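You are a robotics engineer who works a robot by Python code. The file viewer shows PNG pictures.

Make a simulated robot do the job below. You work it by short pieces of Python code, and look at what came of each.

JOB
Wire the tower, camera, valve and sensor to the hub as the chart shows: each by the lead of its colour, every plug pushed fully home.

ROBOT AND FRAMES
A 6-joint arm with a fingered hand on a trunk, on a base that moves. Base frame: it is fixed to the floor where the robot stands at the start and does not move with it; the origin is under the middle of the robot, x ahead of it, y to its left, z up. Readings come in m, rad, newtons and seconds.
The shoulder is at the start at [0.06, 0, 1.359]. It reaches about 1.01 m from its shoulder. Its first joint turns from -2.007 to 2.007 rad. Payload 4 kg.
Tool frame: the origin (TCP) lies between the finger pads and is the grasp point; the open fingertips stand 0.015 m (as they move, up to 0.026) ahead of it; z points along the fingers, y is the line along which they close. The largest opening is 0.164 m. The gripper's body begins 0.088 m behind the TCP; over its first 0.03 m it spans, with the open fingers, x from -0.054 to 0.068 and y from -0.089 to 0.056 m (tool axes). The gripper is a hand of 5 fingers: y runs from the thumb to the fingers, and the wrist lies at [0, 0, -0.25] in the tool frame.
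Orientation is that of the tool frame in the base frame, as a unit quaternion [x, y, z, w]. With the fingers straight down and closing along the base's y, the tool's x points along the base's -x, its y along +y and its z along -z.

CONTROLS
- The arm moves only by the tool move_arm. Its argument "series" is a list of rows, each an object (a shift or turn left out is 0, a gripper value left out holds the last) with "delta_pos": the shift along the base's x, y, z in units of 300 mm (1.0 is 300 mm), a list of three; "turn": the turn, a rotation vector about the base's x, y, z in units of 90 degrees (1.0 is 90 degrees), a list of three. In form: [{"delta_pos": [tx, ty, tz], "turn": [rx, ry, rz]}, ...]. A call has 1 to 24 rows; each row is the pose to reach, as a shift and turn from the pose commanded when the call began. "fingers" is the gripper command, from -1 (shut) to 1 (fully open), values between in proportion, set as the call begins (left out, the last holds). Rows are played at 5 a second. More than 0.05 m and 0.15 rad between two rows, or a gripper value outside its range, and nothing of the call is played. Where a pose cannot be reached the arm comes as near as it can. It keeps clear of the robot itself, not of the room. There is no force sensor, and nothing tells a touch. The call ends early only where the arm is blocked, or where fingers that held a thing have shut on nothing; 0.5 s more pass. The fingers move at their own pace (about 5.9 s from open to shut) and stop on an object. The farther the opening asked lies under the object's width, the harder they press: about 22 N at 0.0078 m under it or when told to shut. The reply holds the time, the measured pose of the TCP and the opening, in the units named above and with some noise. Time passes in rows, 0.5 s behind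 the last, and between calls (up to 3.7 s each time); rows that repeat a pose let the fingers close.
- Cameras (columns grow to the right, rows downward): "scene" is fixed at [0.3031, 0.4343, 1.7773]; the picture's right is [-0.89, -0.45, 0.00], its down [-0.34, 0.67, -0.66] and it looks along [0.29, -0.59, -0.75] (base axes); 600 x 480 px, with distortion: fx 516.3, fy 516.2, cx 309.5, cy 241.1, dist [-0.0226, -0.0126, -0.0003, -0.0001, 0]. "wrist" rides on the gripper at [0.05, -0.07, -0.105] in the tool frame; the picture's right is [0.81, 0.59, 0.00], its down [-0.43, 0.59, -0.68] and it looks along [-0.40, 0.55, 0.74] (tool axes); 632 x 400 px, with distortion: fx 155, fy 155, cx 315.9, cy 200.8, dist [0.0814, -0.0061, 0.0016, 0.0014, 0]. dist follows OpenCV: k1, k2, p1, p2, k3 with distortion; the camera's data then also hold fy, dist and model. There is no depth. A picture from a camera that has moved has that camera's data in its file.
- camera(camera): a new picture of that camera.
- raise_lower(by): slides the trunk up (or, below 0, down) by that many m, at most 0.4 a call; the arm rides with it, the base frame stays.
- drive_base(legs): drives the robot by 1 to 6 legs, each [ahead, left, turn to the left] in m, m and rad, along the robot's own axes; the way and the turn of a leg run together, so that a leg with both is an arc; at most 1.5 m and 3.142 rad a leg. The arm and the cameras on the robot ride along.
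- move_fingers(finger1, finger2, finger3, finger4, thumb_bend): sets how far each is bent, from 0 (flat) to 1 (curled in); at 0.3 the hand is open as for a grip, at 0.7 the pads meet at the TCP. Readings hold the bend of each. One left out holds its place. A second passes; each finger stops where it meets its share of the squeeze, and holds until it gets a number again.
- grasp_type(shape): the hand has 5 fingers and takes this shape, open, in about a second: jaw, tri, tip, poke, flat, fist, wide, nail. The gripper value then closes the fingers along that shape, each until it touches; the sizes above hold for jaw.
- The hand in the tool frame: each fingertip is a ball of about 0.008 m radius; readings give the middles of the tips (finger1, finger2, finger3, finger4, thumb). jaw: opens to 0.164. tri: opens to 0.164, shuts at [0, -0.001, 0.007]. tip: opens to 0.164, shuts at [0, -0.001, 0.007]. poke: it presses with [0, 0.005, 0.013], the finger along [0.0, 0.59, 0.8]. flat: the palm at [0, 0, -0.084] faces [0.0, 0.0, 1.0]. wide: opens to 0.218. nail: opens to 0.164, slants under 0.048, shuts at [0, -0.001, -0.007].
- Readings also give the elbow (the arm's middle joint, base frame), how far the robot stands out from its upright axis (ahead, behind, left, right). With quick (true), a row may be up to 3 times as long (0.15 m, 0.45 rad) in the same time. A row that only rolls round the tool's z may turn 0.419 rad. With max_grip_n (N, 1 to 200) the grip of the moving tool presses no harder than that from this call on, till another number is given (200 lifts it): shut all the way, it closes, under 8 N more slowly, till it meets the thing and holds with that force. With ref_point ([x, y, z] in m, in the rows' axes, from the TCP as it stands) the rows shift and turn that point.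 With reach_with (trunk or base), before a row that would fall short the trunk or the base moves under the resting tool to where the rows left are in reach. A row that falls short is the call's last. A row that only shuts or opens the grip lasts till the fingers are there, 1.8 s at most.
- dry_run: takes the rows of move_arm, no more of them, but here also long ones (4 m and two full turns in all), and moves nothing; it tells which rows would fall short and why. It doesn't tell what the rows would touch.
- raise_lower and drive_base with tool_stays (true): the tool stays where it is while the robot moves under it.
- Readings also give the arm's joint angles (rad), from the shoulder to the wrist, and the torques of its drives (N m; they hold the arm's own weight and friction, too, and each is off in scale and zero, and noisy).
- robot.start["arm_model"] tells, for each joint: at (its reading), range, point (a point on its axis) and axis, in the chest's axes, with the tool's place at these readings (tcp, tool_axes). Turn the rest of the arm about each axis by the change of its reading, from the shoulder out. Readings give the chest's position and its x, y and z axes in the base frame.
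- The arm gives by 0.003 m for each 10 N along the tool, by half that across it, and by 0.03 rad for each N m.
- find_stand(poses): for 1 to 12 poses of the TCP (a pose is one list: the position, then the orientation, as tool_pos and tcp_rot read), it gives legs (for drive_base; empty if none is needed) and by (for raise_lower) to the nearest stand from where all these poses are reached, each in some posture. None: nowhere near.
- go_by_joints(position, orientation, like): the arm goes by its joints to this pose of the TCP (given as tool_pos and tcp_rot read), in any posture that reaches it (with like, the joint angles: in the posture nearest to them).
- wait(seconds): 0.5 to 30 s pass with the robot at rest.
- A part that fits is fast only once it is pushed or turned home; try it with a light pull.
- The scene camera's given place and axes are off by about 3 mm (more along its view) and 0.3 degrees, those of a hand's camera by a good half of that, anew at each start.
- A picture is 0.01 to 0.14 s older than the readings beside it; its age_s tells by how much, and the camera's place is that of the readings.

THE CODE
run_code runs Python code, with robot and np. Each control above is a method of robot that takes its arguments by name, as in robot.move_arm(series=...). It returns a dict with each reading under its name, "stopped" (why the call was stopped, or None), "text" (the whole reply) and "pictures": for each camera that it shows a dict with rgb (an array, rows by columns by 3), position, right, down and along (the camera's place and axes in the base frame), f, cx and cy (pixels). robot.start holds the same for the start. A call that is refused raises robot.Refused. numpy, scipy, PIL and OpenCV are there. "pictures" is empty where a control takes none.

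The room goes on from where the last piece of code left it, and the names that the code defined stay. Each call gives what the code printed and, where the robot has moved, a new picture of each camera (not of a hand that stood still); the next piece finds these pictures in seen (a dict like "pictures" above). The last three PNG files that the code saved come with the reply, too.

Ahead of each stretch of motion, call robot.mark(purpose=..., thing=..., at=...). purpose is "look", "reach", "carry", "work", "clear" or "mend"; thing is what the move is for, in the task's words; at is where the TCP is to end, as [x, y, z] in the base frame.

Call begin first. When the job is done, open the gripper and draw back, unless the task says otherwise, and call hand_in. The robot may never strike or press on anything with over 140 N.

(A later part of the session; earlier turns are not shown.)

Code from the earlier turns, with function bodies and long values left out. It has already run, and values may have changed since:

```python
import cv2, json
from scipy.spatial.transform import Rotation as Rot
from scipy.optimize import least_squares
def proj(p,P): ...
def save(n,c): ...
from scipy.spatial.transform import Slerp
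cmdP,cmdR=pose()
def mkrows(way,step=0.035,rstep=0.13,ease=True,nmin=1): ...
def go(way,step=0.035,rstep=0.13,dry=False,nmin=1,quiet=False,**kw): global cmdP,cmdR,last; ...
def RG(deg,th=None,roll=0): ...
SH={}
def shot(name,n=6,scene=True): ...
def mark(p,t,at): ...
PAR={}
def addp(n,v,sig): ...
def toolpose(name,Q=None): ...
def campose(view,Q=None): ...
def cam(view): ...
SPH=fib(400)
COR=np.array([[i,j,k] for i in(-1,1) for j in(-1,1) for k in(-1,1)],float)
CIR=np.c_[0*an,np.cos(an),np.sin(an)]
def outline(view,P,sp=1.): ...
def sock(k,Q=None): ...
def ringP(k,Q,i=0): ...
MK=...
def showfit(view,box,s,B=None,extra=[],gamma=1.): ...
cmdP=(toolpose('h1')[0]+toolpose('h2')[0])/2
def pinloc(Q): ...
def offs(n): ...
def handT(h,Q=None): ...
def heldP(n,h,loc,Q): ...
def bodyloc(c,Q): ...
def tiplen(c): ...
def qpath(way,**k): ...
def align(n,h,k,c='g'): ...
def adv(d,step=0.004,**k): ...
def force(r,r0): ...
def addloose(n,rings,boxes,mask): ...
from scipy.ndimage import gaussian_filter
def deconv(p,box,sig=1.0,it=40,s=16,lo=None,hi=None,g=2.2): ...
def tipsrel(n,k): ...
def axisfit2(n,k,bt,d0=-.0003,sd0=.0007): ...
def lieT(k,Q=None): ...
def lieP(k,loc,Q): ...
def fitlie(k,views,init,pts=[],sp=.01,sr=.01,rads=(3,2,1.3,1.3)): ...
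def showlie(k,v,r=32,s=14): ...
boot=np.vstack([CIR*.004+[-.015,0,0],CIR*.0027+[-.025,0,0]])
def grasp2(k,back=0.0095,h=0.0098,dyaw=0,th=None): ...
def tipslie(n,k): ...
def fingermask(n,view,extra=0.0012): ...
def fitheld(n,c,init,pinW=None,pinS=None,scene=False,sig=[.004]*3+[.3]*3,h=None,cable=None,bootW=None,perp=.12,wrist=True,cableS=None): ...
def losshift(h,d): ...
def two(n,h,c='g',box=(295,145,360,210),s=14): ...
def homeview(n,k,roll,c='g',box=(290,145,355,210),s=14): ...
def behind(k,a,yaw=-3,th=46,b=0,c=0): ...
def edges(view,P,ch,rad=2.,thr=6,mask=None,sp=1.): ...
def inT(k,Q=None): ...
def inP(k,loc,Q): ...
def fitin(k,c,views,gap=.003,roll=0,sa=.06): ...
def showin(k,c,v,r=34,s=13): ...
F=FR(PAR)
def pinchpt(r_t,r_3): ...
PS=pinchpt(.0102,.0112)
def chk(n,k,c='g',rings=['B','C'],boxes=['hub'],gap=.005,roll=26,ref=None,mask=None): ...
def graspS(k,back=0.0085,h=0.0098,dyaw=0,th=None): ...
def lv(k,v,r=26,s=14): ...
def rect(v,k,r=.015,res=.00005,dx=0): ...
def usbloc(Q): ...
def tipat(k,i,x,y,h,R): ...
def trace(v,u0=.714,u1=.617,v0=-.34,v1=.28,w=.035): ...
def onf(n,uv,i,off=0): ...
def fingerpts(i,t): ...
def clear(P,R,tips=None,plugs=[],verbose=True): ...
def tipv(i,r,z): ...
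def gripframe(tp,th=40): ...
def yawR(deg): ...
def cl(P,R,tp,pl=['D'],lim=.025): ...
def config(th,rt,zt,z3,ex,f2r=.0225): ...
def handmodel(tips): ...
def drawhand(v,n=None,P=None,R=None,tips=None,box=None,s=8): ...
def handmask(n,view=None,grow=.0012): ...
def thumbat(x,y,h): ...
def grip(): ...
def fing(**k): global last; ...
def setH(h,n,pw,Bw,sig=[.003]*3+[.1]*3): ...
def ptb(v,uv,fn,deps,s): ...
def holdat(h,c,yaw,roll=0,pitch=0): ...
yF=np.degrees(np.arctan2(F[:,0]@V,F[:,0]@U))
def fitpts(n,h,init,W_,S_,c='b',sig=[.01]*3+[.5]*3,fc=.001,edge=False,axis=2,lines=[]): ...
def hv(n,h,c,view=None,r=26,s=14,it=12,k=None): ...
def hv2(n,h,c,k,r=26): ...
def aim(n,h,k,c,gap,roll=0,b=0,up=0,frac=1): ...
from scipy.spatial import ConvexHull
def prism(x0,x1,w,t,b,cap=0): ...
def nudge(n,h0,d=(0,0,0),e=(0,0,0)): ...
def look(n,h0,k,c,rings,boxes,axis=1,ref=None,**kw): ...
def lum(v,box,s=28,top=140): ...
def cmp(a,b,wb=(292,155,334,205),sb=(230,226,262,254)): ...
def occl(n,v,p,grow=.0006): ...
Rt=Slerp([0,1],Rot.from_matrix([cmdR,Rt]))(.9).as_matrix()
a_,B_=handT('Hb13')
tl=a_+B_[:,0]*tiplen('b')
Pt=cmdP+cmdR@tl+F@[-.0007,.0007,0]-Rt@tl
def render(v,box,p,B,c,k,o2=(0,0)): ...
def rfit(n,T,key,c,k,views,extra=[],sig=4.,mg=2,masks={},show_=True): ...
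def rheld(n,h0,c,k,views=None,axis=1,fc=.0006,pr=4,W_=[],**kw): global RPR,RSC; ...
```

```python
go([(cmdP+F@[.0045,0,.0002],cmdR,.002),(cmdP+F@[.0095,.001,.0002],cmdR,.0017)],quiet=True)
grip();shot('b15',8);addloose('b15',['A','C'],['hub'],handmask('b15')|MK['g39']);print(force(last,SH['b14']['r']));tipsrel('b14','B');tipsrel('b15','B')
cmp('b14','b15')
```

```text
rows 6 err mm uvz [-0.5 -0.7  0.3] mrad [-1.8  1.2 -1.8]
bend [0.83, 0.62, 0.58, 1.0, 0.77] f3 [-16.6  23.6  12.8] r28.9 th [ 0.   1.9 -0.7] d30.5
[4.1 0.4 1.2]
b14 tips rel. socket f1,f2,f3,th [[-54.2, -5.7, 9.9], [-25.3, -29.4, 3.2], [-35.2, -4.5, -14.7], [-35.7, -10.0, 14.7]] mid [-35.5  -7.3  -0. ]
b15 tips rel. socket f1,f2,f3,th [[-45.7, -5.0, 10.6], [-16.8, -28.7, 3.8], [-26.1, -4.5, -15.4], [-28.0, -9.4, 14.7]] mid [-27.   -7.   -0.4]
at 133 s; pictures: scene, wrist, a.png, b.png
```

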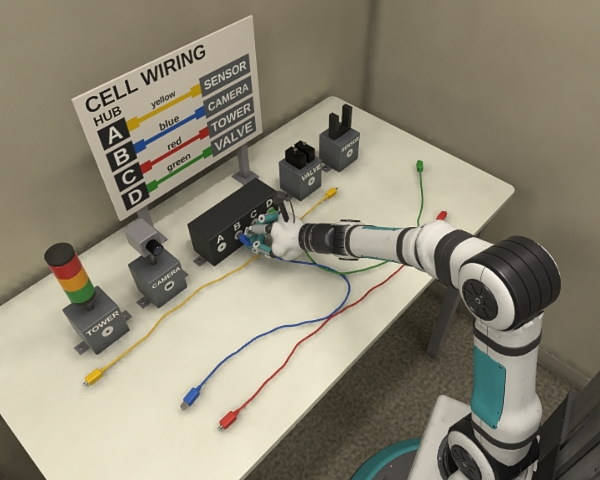

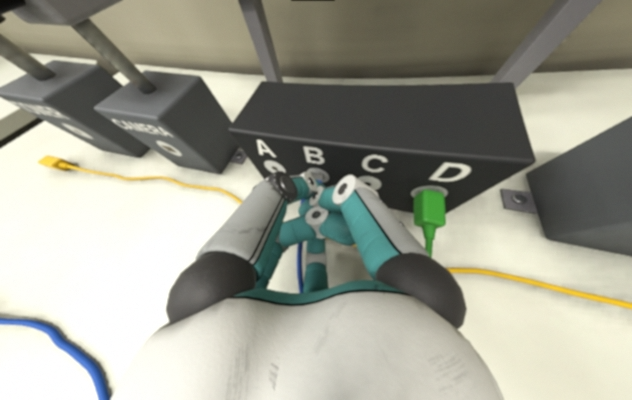

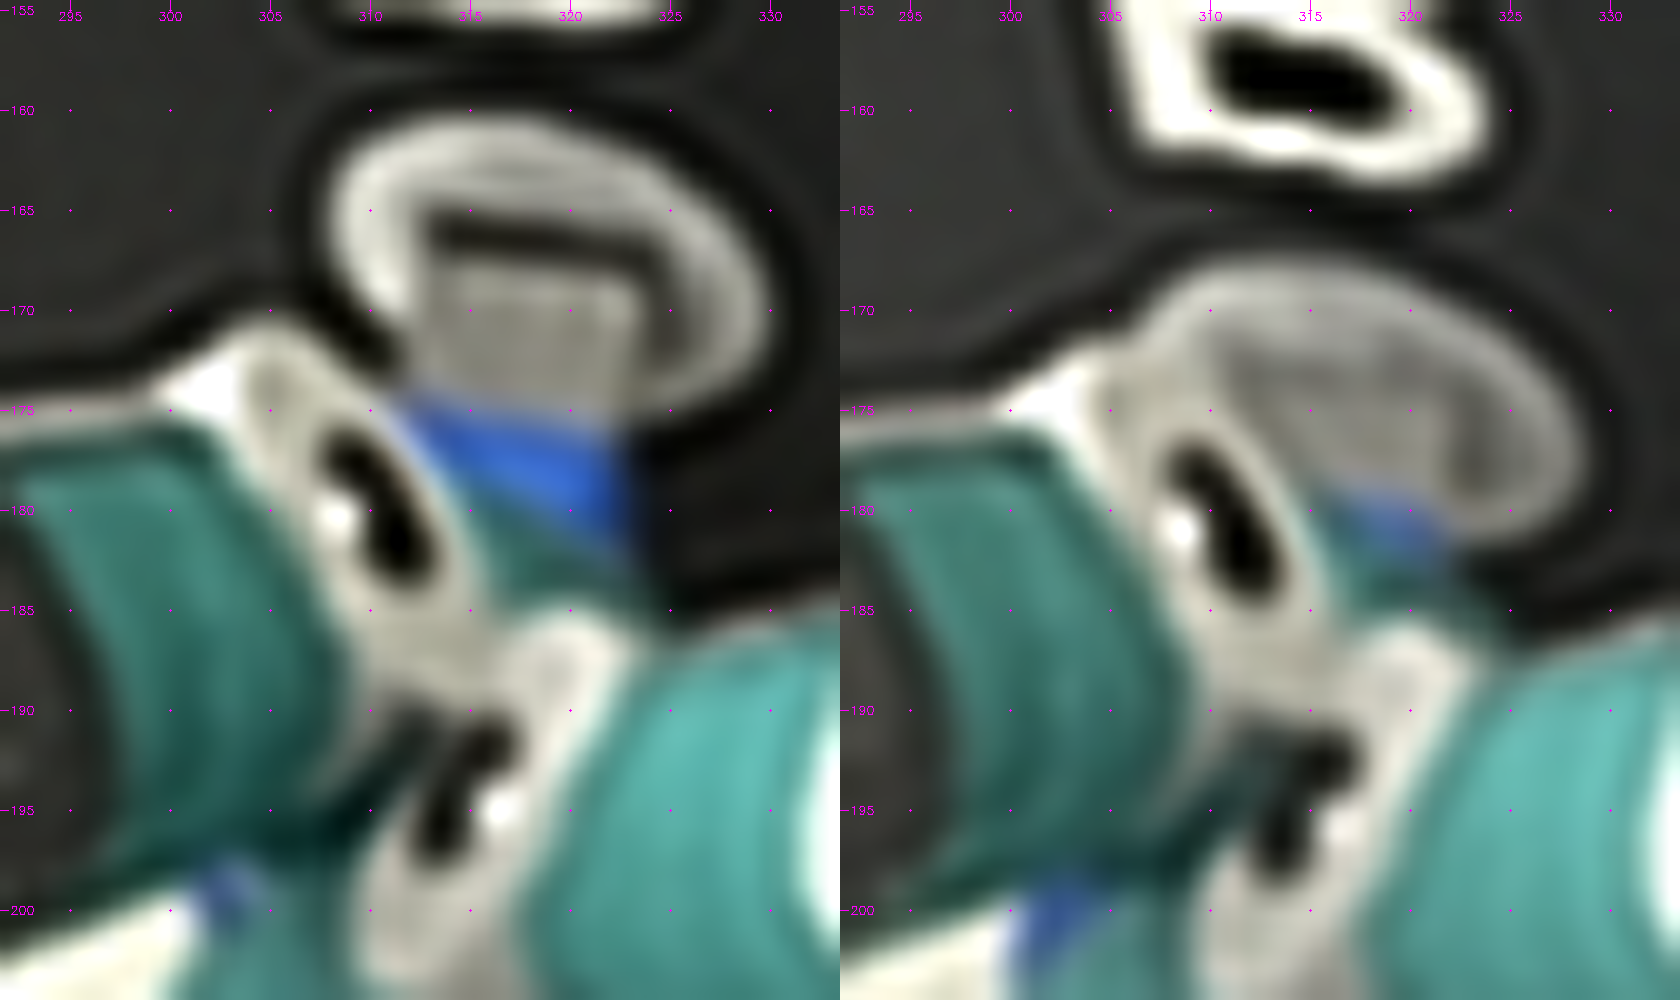

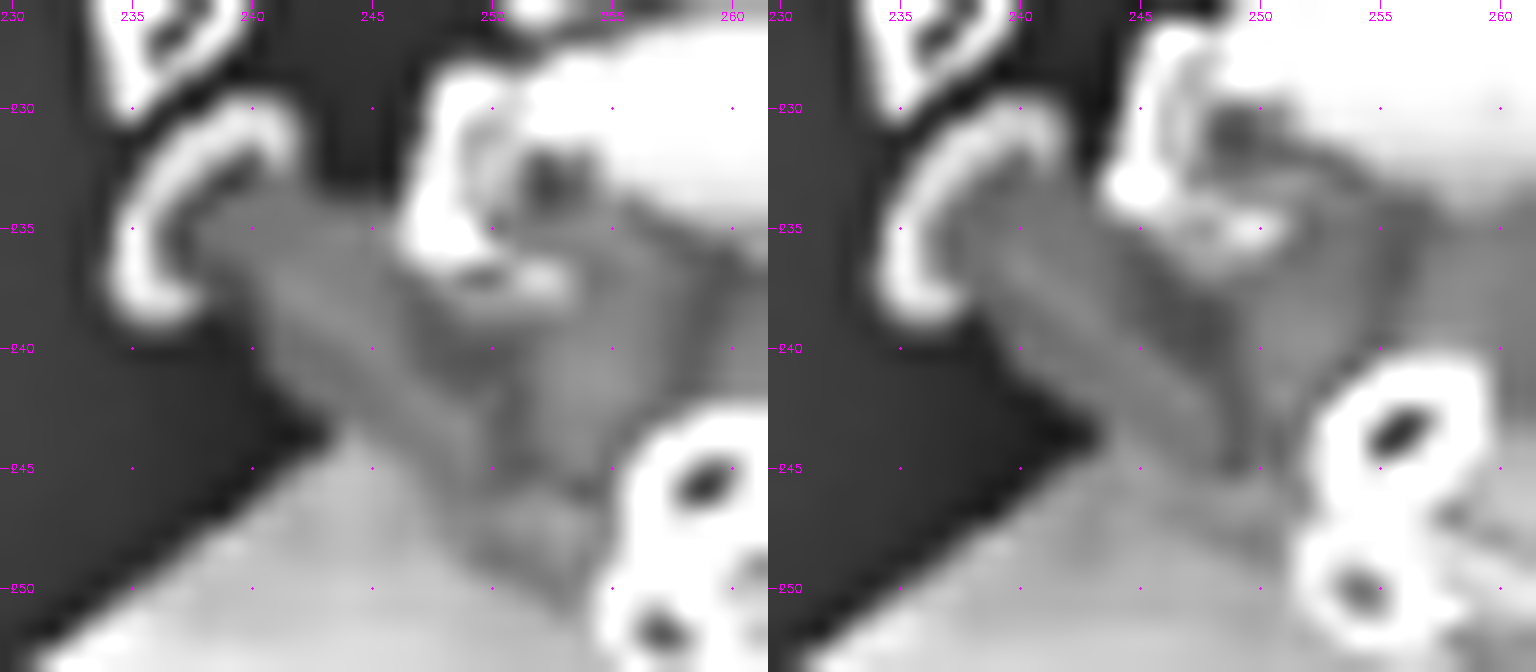

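```python
rheld('b15',nudge('b14','Hb14',(-4.5,0,0)),'b','B',['b15_s'],axis=2,pr=2,W_=[((321.3,180.3),(14.3,-7,7),.4),((299.5,202.5),(-14.3,7,7),1.)],show_=False)
go([(cmdP+F@[.002,.0012,0],cmdR,.0015),(cmdP+F@[.006,.0017,0],cmdR,.0015)],quiet=True)
grip();shot('b16',8);addloose('b16',['D','C'],['hub'],handmask('b16')|MK['g39']);print(force(last,SH['b14']['r']));tipsrel('b16','B')
cmp('b15','b16',wb=(292,160,334,210))
```

```text
rms [1.91] step [ 0.6 -0.6 -0.1 -0.8 -0.6 -0.1 -0.3  0. ]
rms [1.92] step [ 0.2  0.1 -0.2  0.6 -0.3  0.3 -0.3  0. ]
Hb15 [-10.  -12.2  -1.2] [-64.7  22.9  17.6] sd [0.22 0.19 0.14] [1.  0.4 0.8] [[-0.1, -0.1], [0.8, 1.0], [-0.4, 1.7]] 
 tips in plug f1,f2,f3,th [[-21.0, -3.1, 11.2], [7.3, -27.6, 4.4], [-1.8, -3.6, -15.1], [-3.3, -7.9, 15.0]]
tip - socket (in, left, up) mm [ 1.85 -0.55  0.25] yaw,pitch,roll [ 1.3 -0.9  1.1] T [ 0.3  0.1 -0.5  0.5 -0.4  2.7]
 rows 5 err mm uvz [-2.2 -2.  -1.2] mrad [-1.4 -0.2  0.6]
bend [0.84, 0.62, 0.58, 1.0, 0.78] f3 [-16.6  23.6  12.8] r28.9 th [ 0.1  3.  -2. ] d30.4
[ 5.6  0.6 -0.2]
b16 tips rel. socket f1,f2,f3,th [[-42.3, -5.9, 10.6], [-12.7, -27.2, 3.6], [-22.0, -3.0, -15.6], [-25.2, -9.0, 14.0]] mid [-23.6  -6.   -0.8]
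at 134 s; pictures: scene, wrist, a.png, b.png
```

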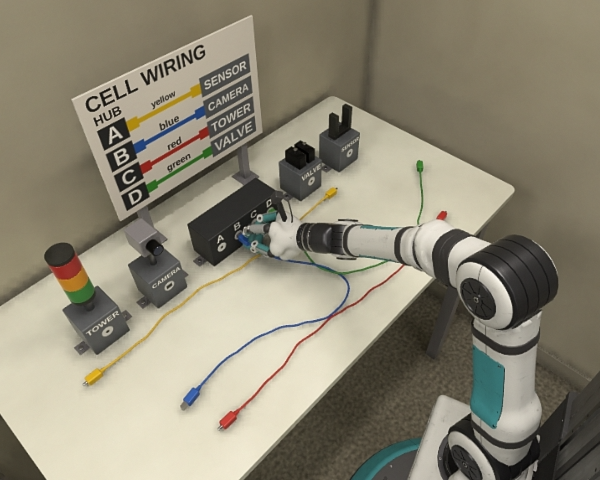

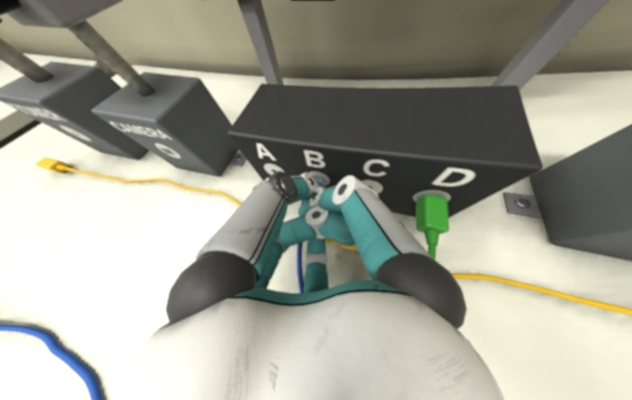

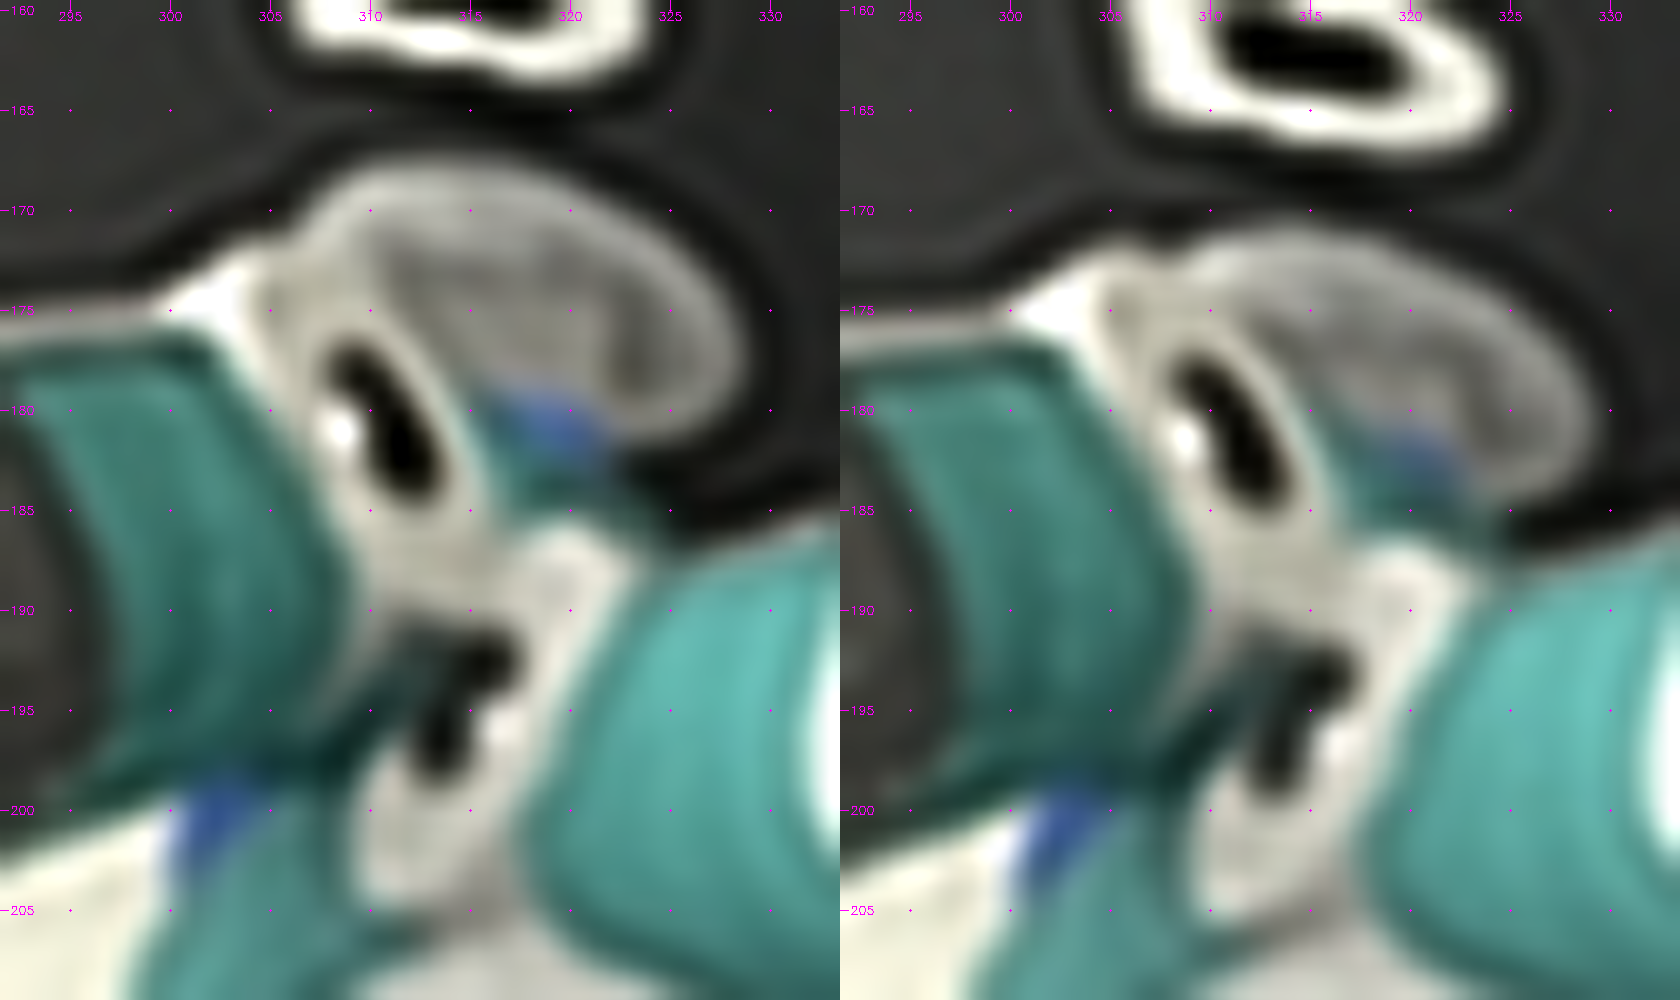

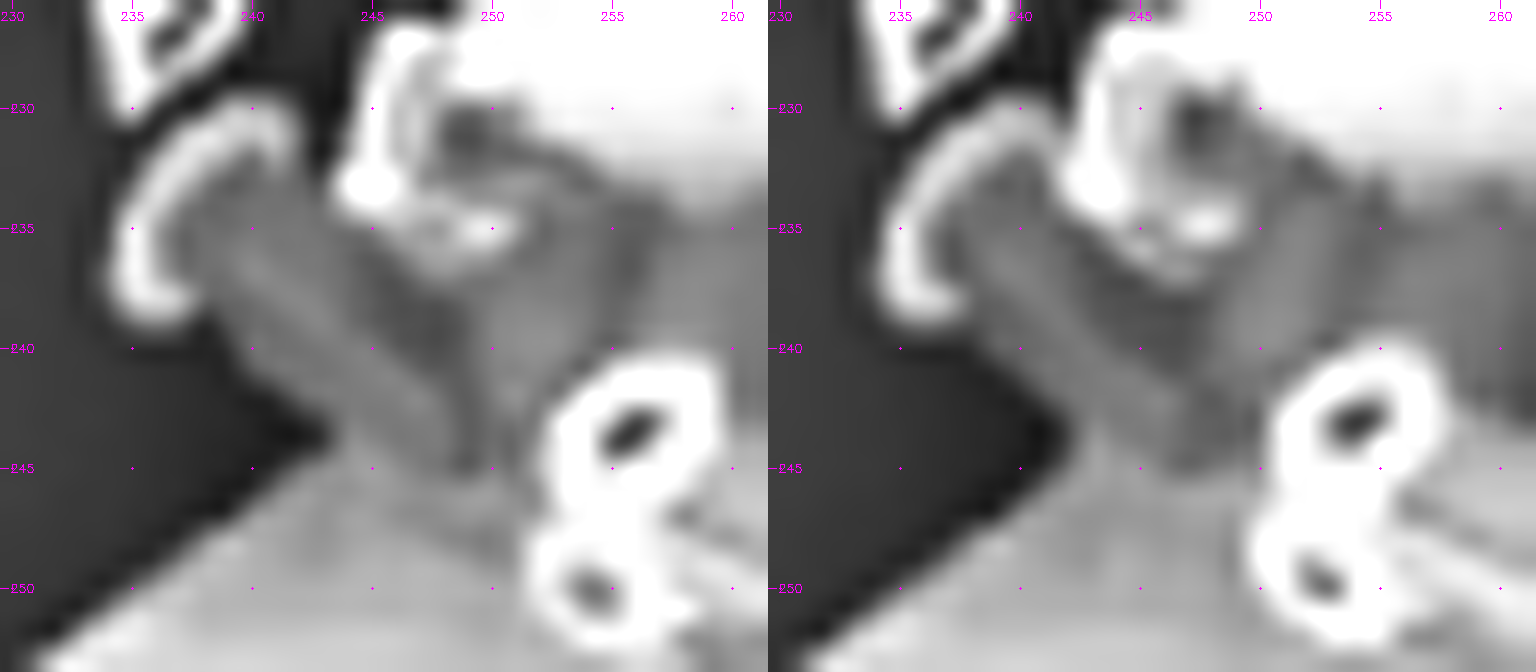

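```python
def rin(n,k,c,views,init,W_=[],pr=(4,2,2,1),**kw):
    global RSC,RPR
    key='I'+k;addp(key,[init[0]/1e3]+list(np.radians(init[1:])),[.005,.06,.06,.3]);RSC=np.array([.001,.04,.04,.04]);RPR=np.array(pr)
    ex=[lambda Q,uv=uv,x=x,s=s:np.tile((proj(cam(n),inP(k,np.array(x)/1e3,Q))[0]-uv)/s,6) for uv,x,s in W_]
    for i in range(2): sd=rfit(n,lambda Q:inT(k,Q),key,c,k,views,ex,**kw)
    d=PAR[key];print(k,'gap',(d[0]*1e3).round(2),'+-',(sd[0]*1e3).round(2),'yaw,pitch,roll',np.degrees(d[1:]).round(1),np.degrees(sd[1:]).round(1),'rear',((inP(k,np.array([-.015,0,0]),PAR)-sock(k))@F*1e3).round(1),[f(PAR)[:2].round(1).tolist() for f in ex])
rin('b16','B','b',['b16_s'],[7.5,0,0,0],W_=[((322.3,182),(14.3,-7,7),.4),((299.7,203.5),(-14.3,7,7),1.)],show_=False)
go([(cmdP+F@[.004,0,.0006],cmdR,.0015)],quiet=True)
grip();shot('b17',8);addloose('b17',['D','C'],['hub'],handmask('b17')|MK['g39']);print(force(last,SH['b14']['r']));tipsrel('b17','B')
cmp('b16','b17',wb=(292,160,334,210))
```

```text
rms [2.69] step [-1.   0.1 -0.3  0.2 -0.2  0. ]
rms [2.68] step [-0.1 -0.1 -0.1  0.1 -0.1  0. ]
B gap 6.33 +- 0.23 yaw,pitch,roll [ 0.1 -1.   0.9] [0.4 0.8 0.8] rear [-36.3  -0.1  -0.7] [[-0.6, -1.0], [-0.7, 1.3]]
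 rows 3 err mm uvz [-3.4 -0.5 -1.5] mrad [-1.3  6.4 -2.2]
bend [0.84, 0.62, 0.58, 1.0, 0.78] f3 [-16.6  23.6  12.8] r28.9 th [ 0.5  2.7 -1.8] d30.7
[10.5  1.6  0.2]
b17 tips rel. socket f1,f2,f3,th [[-40.8, -4.1, 11.2], [-10.2, -27.3, 3.7], [-19.5, -3.1, -15.4], [-22.2, -9.2, 14.6]] mid [-20.8  -6.2  -0.4]
at 136 s; pictures: scene, wrist, a.png, b.png
```

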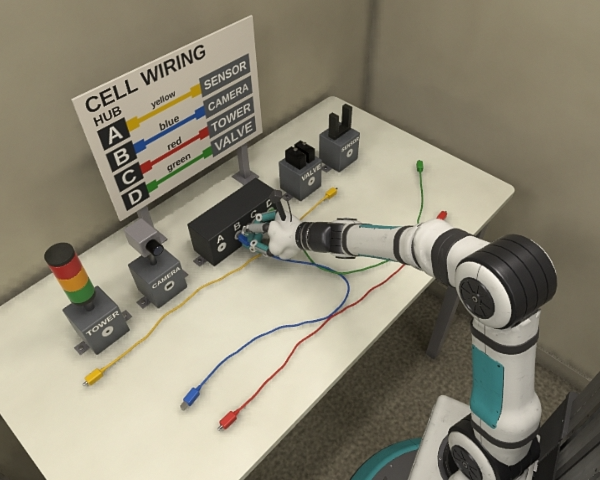

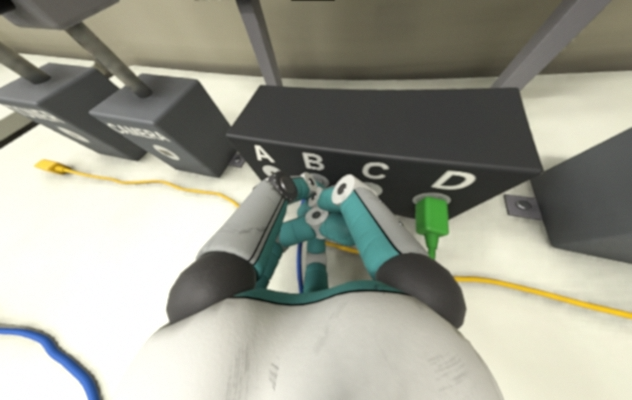

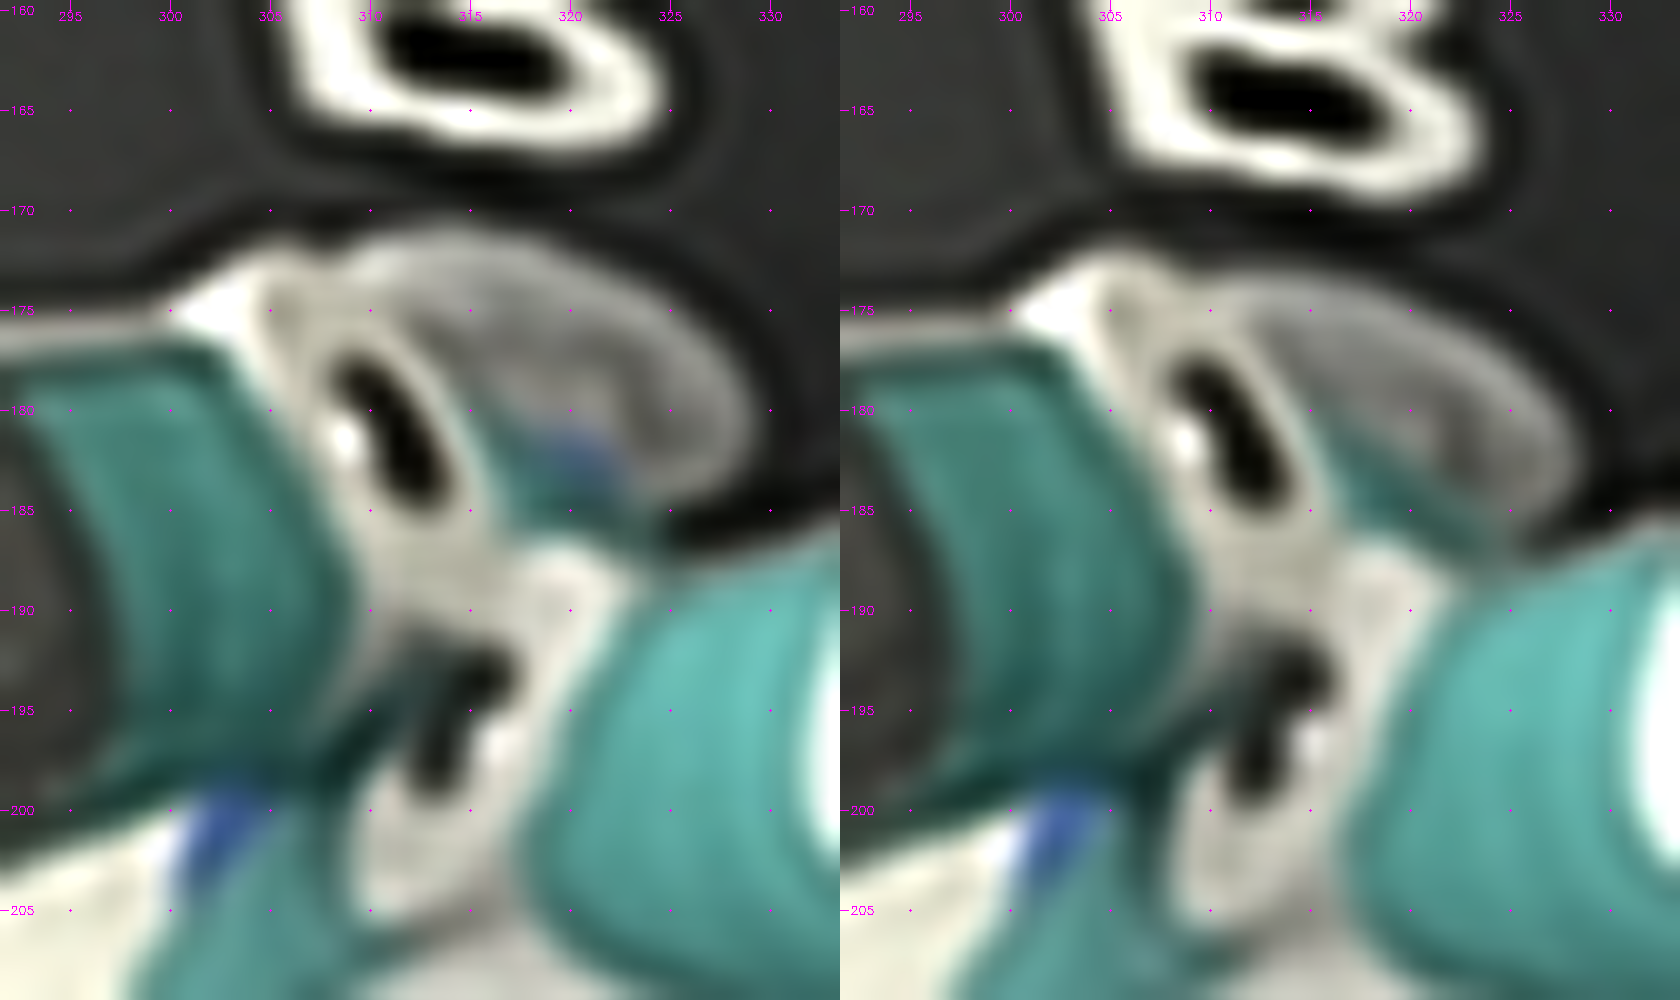

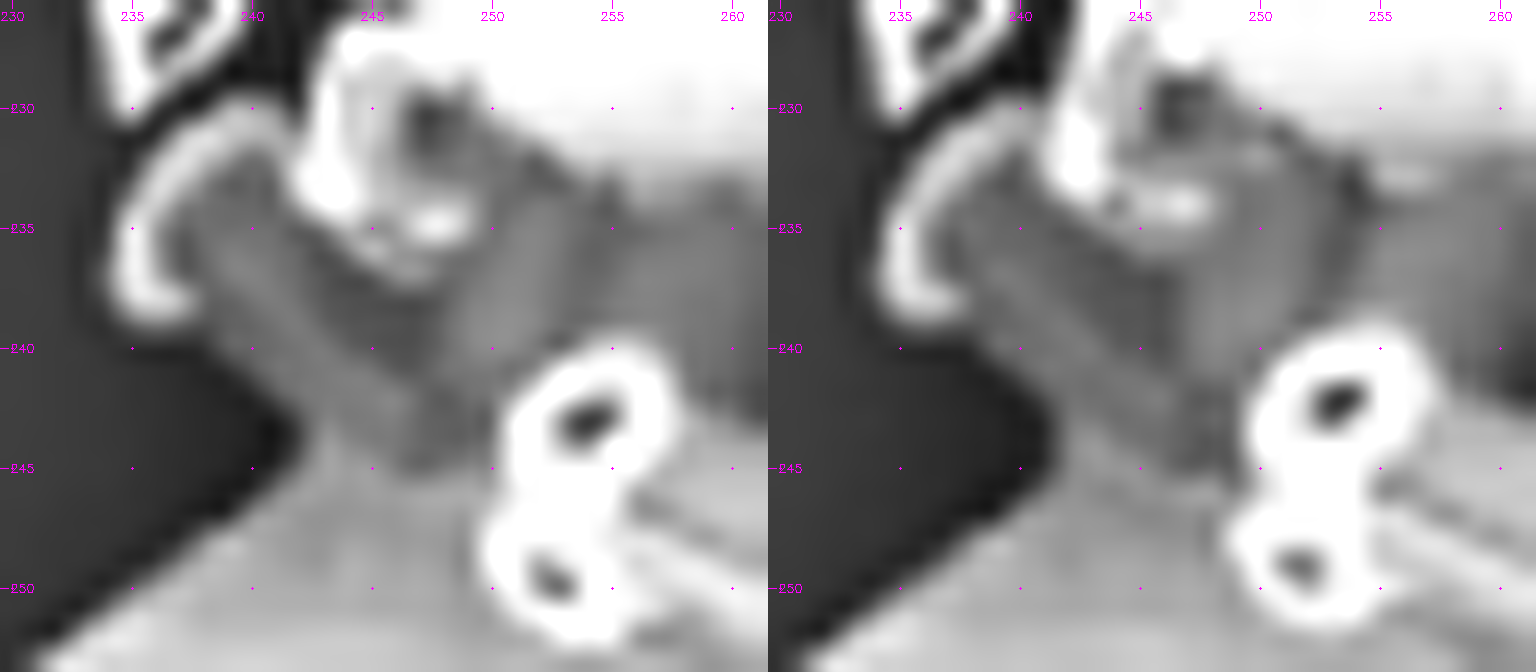

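```python
tpo=np.array(last['fingertips']);tpo[2]=tipv(2,.033,.007);tpo[4]=tipv(4,.0195,.007)
print(cl(cmdP+F@[-.007,0,0],cmdR,tpo))
def sleevepose(k,a,roll=0,b=0,c=0,th=46,yaw=0):
    R=RG(yF+yaw,np.radians(th),np.radians(roll));return sock(k)+F@np.array([a,b,c])/1e3-R@PS,R
Ps,Rs=sleevepose('B',-46,40,0,-.7);print(cl(Ps,Rs,tpo))
def plugclear(P,R,tips,k,gap):
    M=handmodel(tips);o={}
    for n in('f1','f2','f3','f4','th'):
        X=(P+M[n][:,:3]@R.T-sock(k))@F+[.015+gap,0,0];d=np.abs(X)-[.015,.0076,.0076];db=np.linalg.norm(np.maximum(d,0),axis=1)
        dc=np.sqrt(X[:,1]**2+X[:,2]**2+np.maximum(np.abs(X[:,0]+.03)-.015,0)**2)-.003;o[n]=round(float((np.minimum(db,dc)-M[n][:,3]).min())*1e3,1)
    return o
mark('work','blue plug in hub B: regrip at the sleeve',Ps)
adv([-.005,0,0],step=.005,quiet=True)
fing(finger3=.585,thumb_bend=.645)
shot('b18',8);addloose('b18',['D','C'],['hub'],handmask('b18')|MK['g39']);print(force(last,SH['b14']['r']));tipsrel('b18','B');off=offs('b18');print(off@F*1e3)
rin('b18','B','b',['b18_s'],[6.3,0,0,0],show_=False)
way=[(cmdP+F@[-.012,-.001,-.001],Slerp([0,1],Rot.from_matrix([cmdR,Rs]))(.3).as_matrix()),(Ps-off,Rs)]
P_,R_=mkrows(way,step=.008,rstep=.1)
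for i in range(len(P_)): print(plugclear(P_[i]+off,R_[i].as_matrix(),tpo,'B',.0063),cl(P_[i],R_[i].as_matrix(),tpo))
cmp('b17','b18',wb=(292,160,334,210))
```

```text
{'table': (8.1, 'f3'), 'hub': (6.4, 'f2'), 'plugD': (15.5, 'f2')}
{'table': (6.0, 'f3'), 'hub': (22.3, 'f2'), 'plugD': (22.5, 'f2')}
 rows 1 err mm uvz [ 0.4 -0.3 -1.2] mrad [-1.6  3.6 -0.4]
t 137.7 None bend [0.82, 0.62, 0.55, 1.0, 0.64] f3 [-21.8  30.2   9.5] r37.2 th [ -0.2 -17.7   4.9] d52.7
[ 2.5 -1.  -1.1]
b18 tips rel. socket f1,f2,f3,th [[-39.2, -3.4, 14.6], [-12.7, -25.9, 5.8], [-28.0, -2.3, -20.1], [-16.6, 6.1, 30.7]] mid [-22.3   1.9   5.3]
[-1.16196243  0.57759337  1.10135105]
rms [0.84] step [ 0.5  1.4 -1.8  0.4 -0.4  0.1]
rms [0.85] step [-0.1  0.4 -0.   0.3 -0.4  0.1]
B gap 6.67 +- 0.52 yaw,pitch,roll [ 4.  -4.2  1.5] [0.8 1.2 1.5] rear [-36.5  -2.7  -2.8] []
{'f1': 2.8, 'f2': 10.9, 'f3': -0.1, 'f4': 13.2, 'th': 15.1} {'table': (8.5, 'f3'), 'hub': (8.0, 'f2'), 'plugD': (13.9, 'f2')}
{'f1': 2.9, 'f2': 11.4, 'f3': 1.2, 'f4': 14.2, 'th': 13.3} {'table': (8.5, 'f3'), 'hub': (12.8, 'f2'), 'plugD': (13.9, 'f2')}
{'f1': 2.8, 'f2': 11.0, 'f3': 4.7, 'f4': 15.5, 'th': 11.0} {'table': (8.5, 'f3'), 'hub': (15.8, 'f2'), 'plugD': (14.8, 'f2')}
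{'f1': 2.4, 'f2': 10.3, 'f3': 8.9, 'f4': 16.8, 'th': 7.9} {'table': (7.9, 'f3'), 'hub': (18.4, 'f2'), 'plugD': (16.2, 'f2')}
{'f1': 1.9, 'f2': 9.1, 'f3': 13.0, 'f4': 17.1, 'th': 5.8} {'table': (7.0, 'f3'), 'hub': (20.2, 'f2'), 'plugD': (18.0, 'f2')}
{'f1': 1.6, 'f2': 7.3, 'f3': 16.3, 'f4': 16.5, 'th': 5.7} {'table': (5.7, 'f3'), 'hub': (21.1, 'f2'), 'plugD': (20.0, 'f2')}
{'f1': 1.6, 'f2': 6.1, 'f3': 17.6, 'f4': 15.8, 'th': 6.4} {'table': (4.9, 'f3'), 'hub': (21.1, 'f2'), 'plugD': (21.1, 'f2')}
at 138 s; pictures: scene, wrist, a.png, b.png
```

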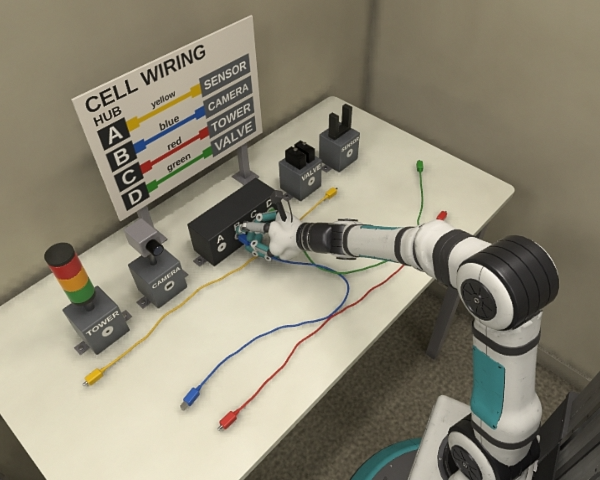

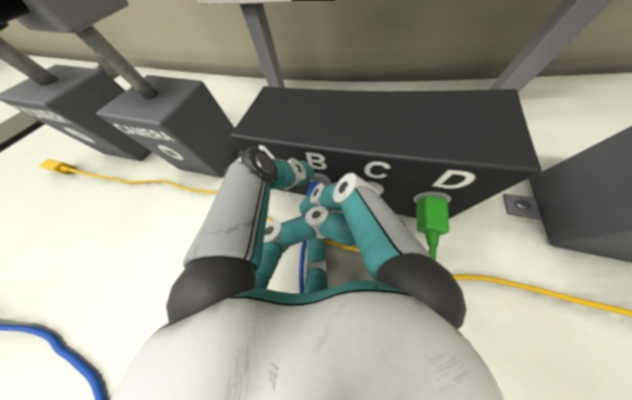

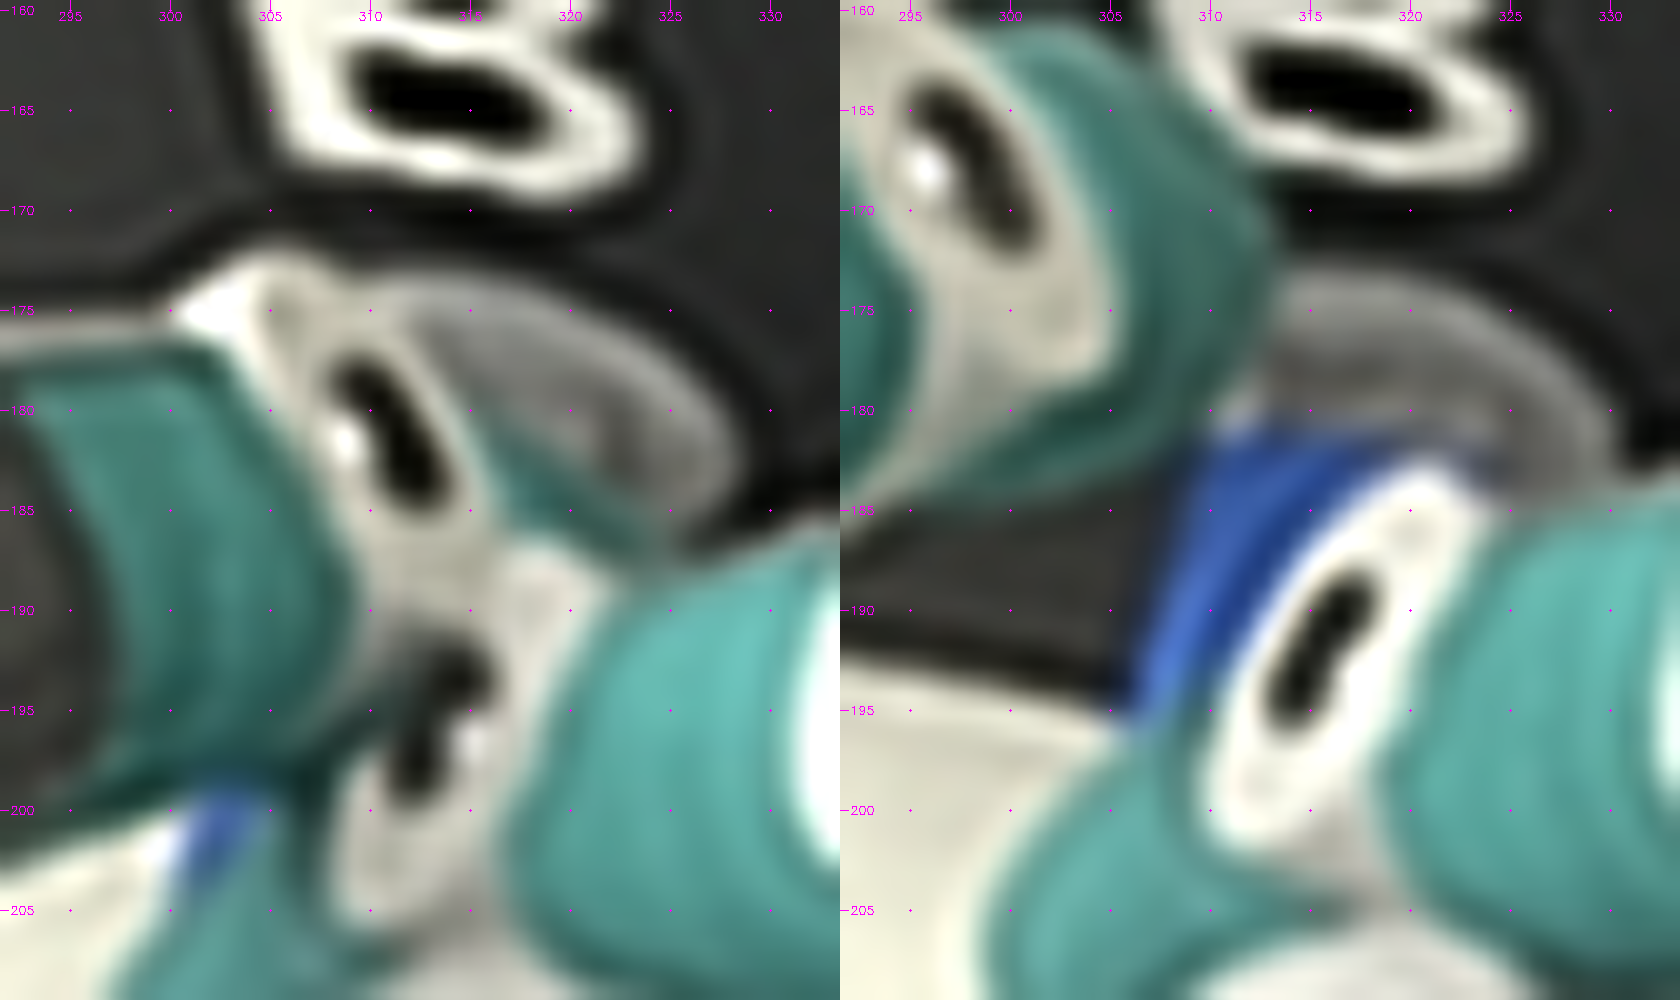

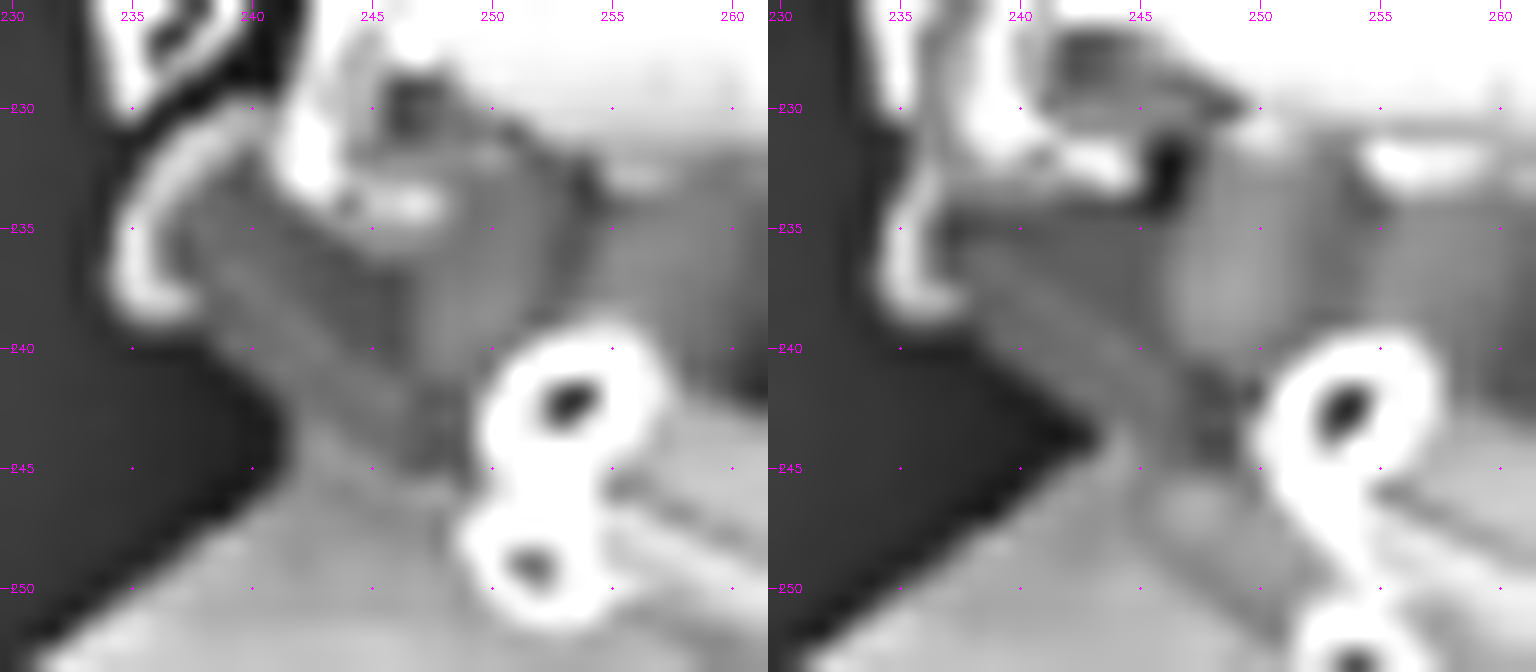

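```python
Ps,Rs=sleevepose('B',-46,32,-3.3,-3.2);tpo[2]=tipv(2,.034,.0075)
way=[(cmdP+F@[-.012,-.0015,-.0015],Slerp([0,1],Rot.from_matrix([cmdR,Rs]))(.35).as_matrix()),(Ps-off*.5,Rs)]
P_,R_=mkrows(way,step=.008,rstep=.1)
print([cl(P_[i],R_[i].as_matrix(),tpo)['table'] for i in range(len(P_))]);qpath(way,step=.008,rstep=.1)
go(way,step=.008,rstep=.1,quiet=True)
def hin(n,k,c,r=28):
    o=[]
    for v,r,s in((n,r,13),(n+'_s',r//2,26)):
        x,y=proj(cam(v),inP(k,np.array([.002,0,0]),PAR))[0].astype(int);box=(x-r,y-r,x+r,y+r)
        o.append(np.hstack([deconv(SH[v],box,s=s,it=12 if v==n else 2),showfit(v,box,s,[],[inP(k,q,PAR) for q in(bodyloc(c,PAR),boot)]+[ringP(k,PAR)],gamma=.8)]))
    save('/tmp/a.png',np.vstack(o))
def chk(n,k,c,rings,boxes,init,ref=None,views=None):
    grip();shot(n,6);addloose(n,rings,boxes,handmask(n)|MK['g39']);t=tipsrel(n,k)
    if ref: print('force',force(last,SH[ref]['r']))
    rin(n,k,c,views or [n,n+'_s'],init,show_=False);hin(n,k,c)
    T,R=toolpose(n);print('pinch pt',((T+R@PS-sock(k))@F*1e3).round(1),'sleeve',((inP(k,np.array([-.024,0,0]),PAR)-sock(k))@F*1e3).round(1))
chk('b19','B','b',['A','B'],['hub'],[6.5,4,-4,0])
```

```text
[(8.0, 'f3'), (8.3, 'f3'), (8.8, 'f3'), (9.1, 'f3'), (9.1, 'f3'), (8.8, 'f3'), (8.3, 'f3'), (8.0, 'f3')]
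8 rows min [0.56 0.16 0.   1.98 1.27 0.62 0.26] max [0.59 0.18 0.   2.09 1.94 0.63 0.32] maxstep 0.11 err 0.0
 rows 8 err mm uvz [-0.3  0.7 -0.6] mrad [-6.4  0.9 -0.8]
bend [0.82, 0.62, 0.58, 1.0, 0.64] f3 [-18.6  26.1   7.2] r32.0 th [ -0.4 -19.4   5.5] d49.0
b19 tips rel. socket f1,f2,f3,th [[-62.5, -12.8, -0.0], [-28.6, -24.6, 2.1], [-49.4, -26.8, -24.8], [-48.3, 13.0, 4.0]] mid [-48.9  -6.9 -10.4]
rms [1.15, 0.96] step [-0.   0.5  1.4  0.5 -0.5 -0.6 -0.2 -0.1]
rms [1.1, 0.96] step [-0.   0.1  0.1  0.2 -0.5 -0.6 -0.2 -0. ]
B gap 6.43 +- 0.12 yaw,pitch,roll [ 5.2 -0.6  1.6] [0.1 0.3 0.3] rear [-36.3  -3.5  -0.4] []
pinch pt [-45.1  -3.7  -4.9] sleeve [-45.2  -4.3  -0.5]
at 143 s; pictures: scene, wrist, a.png
```

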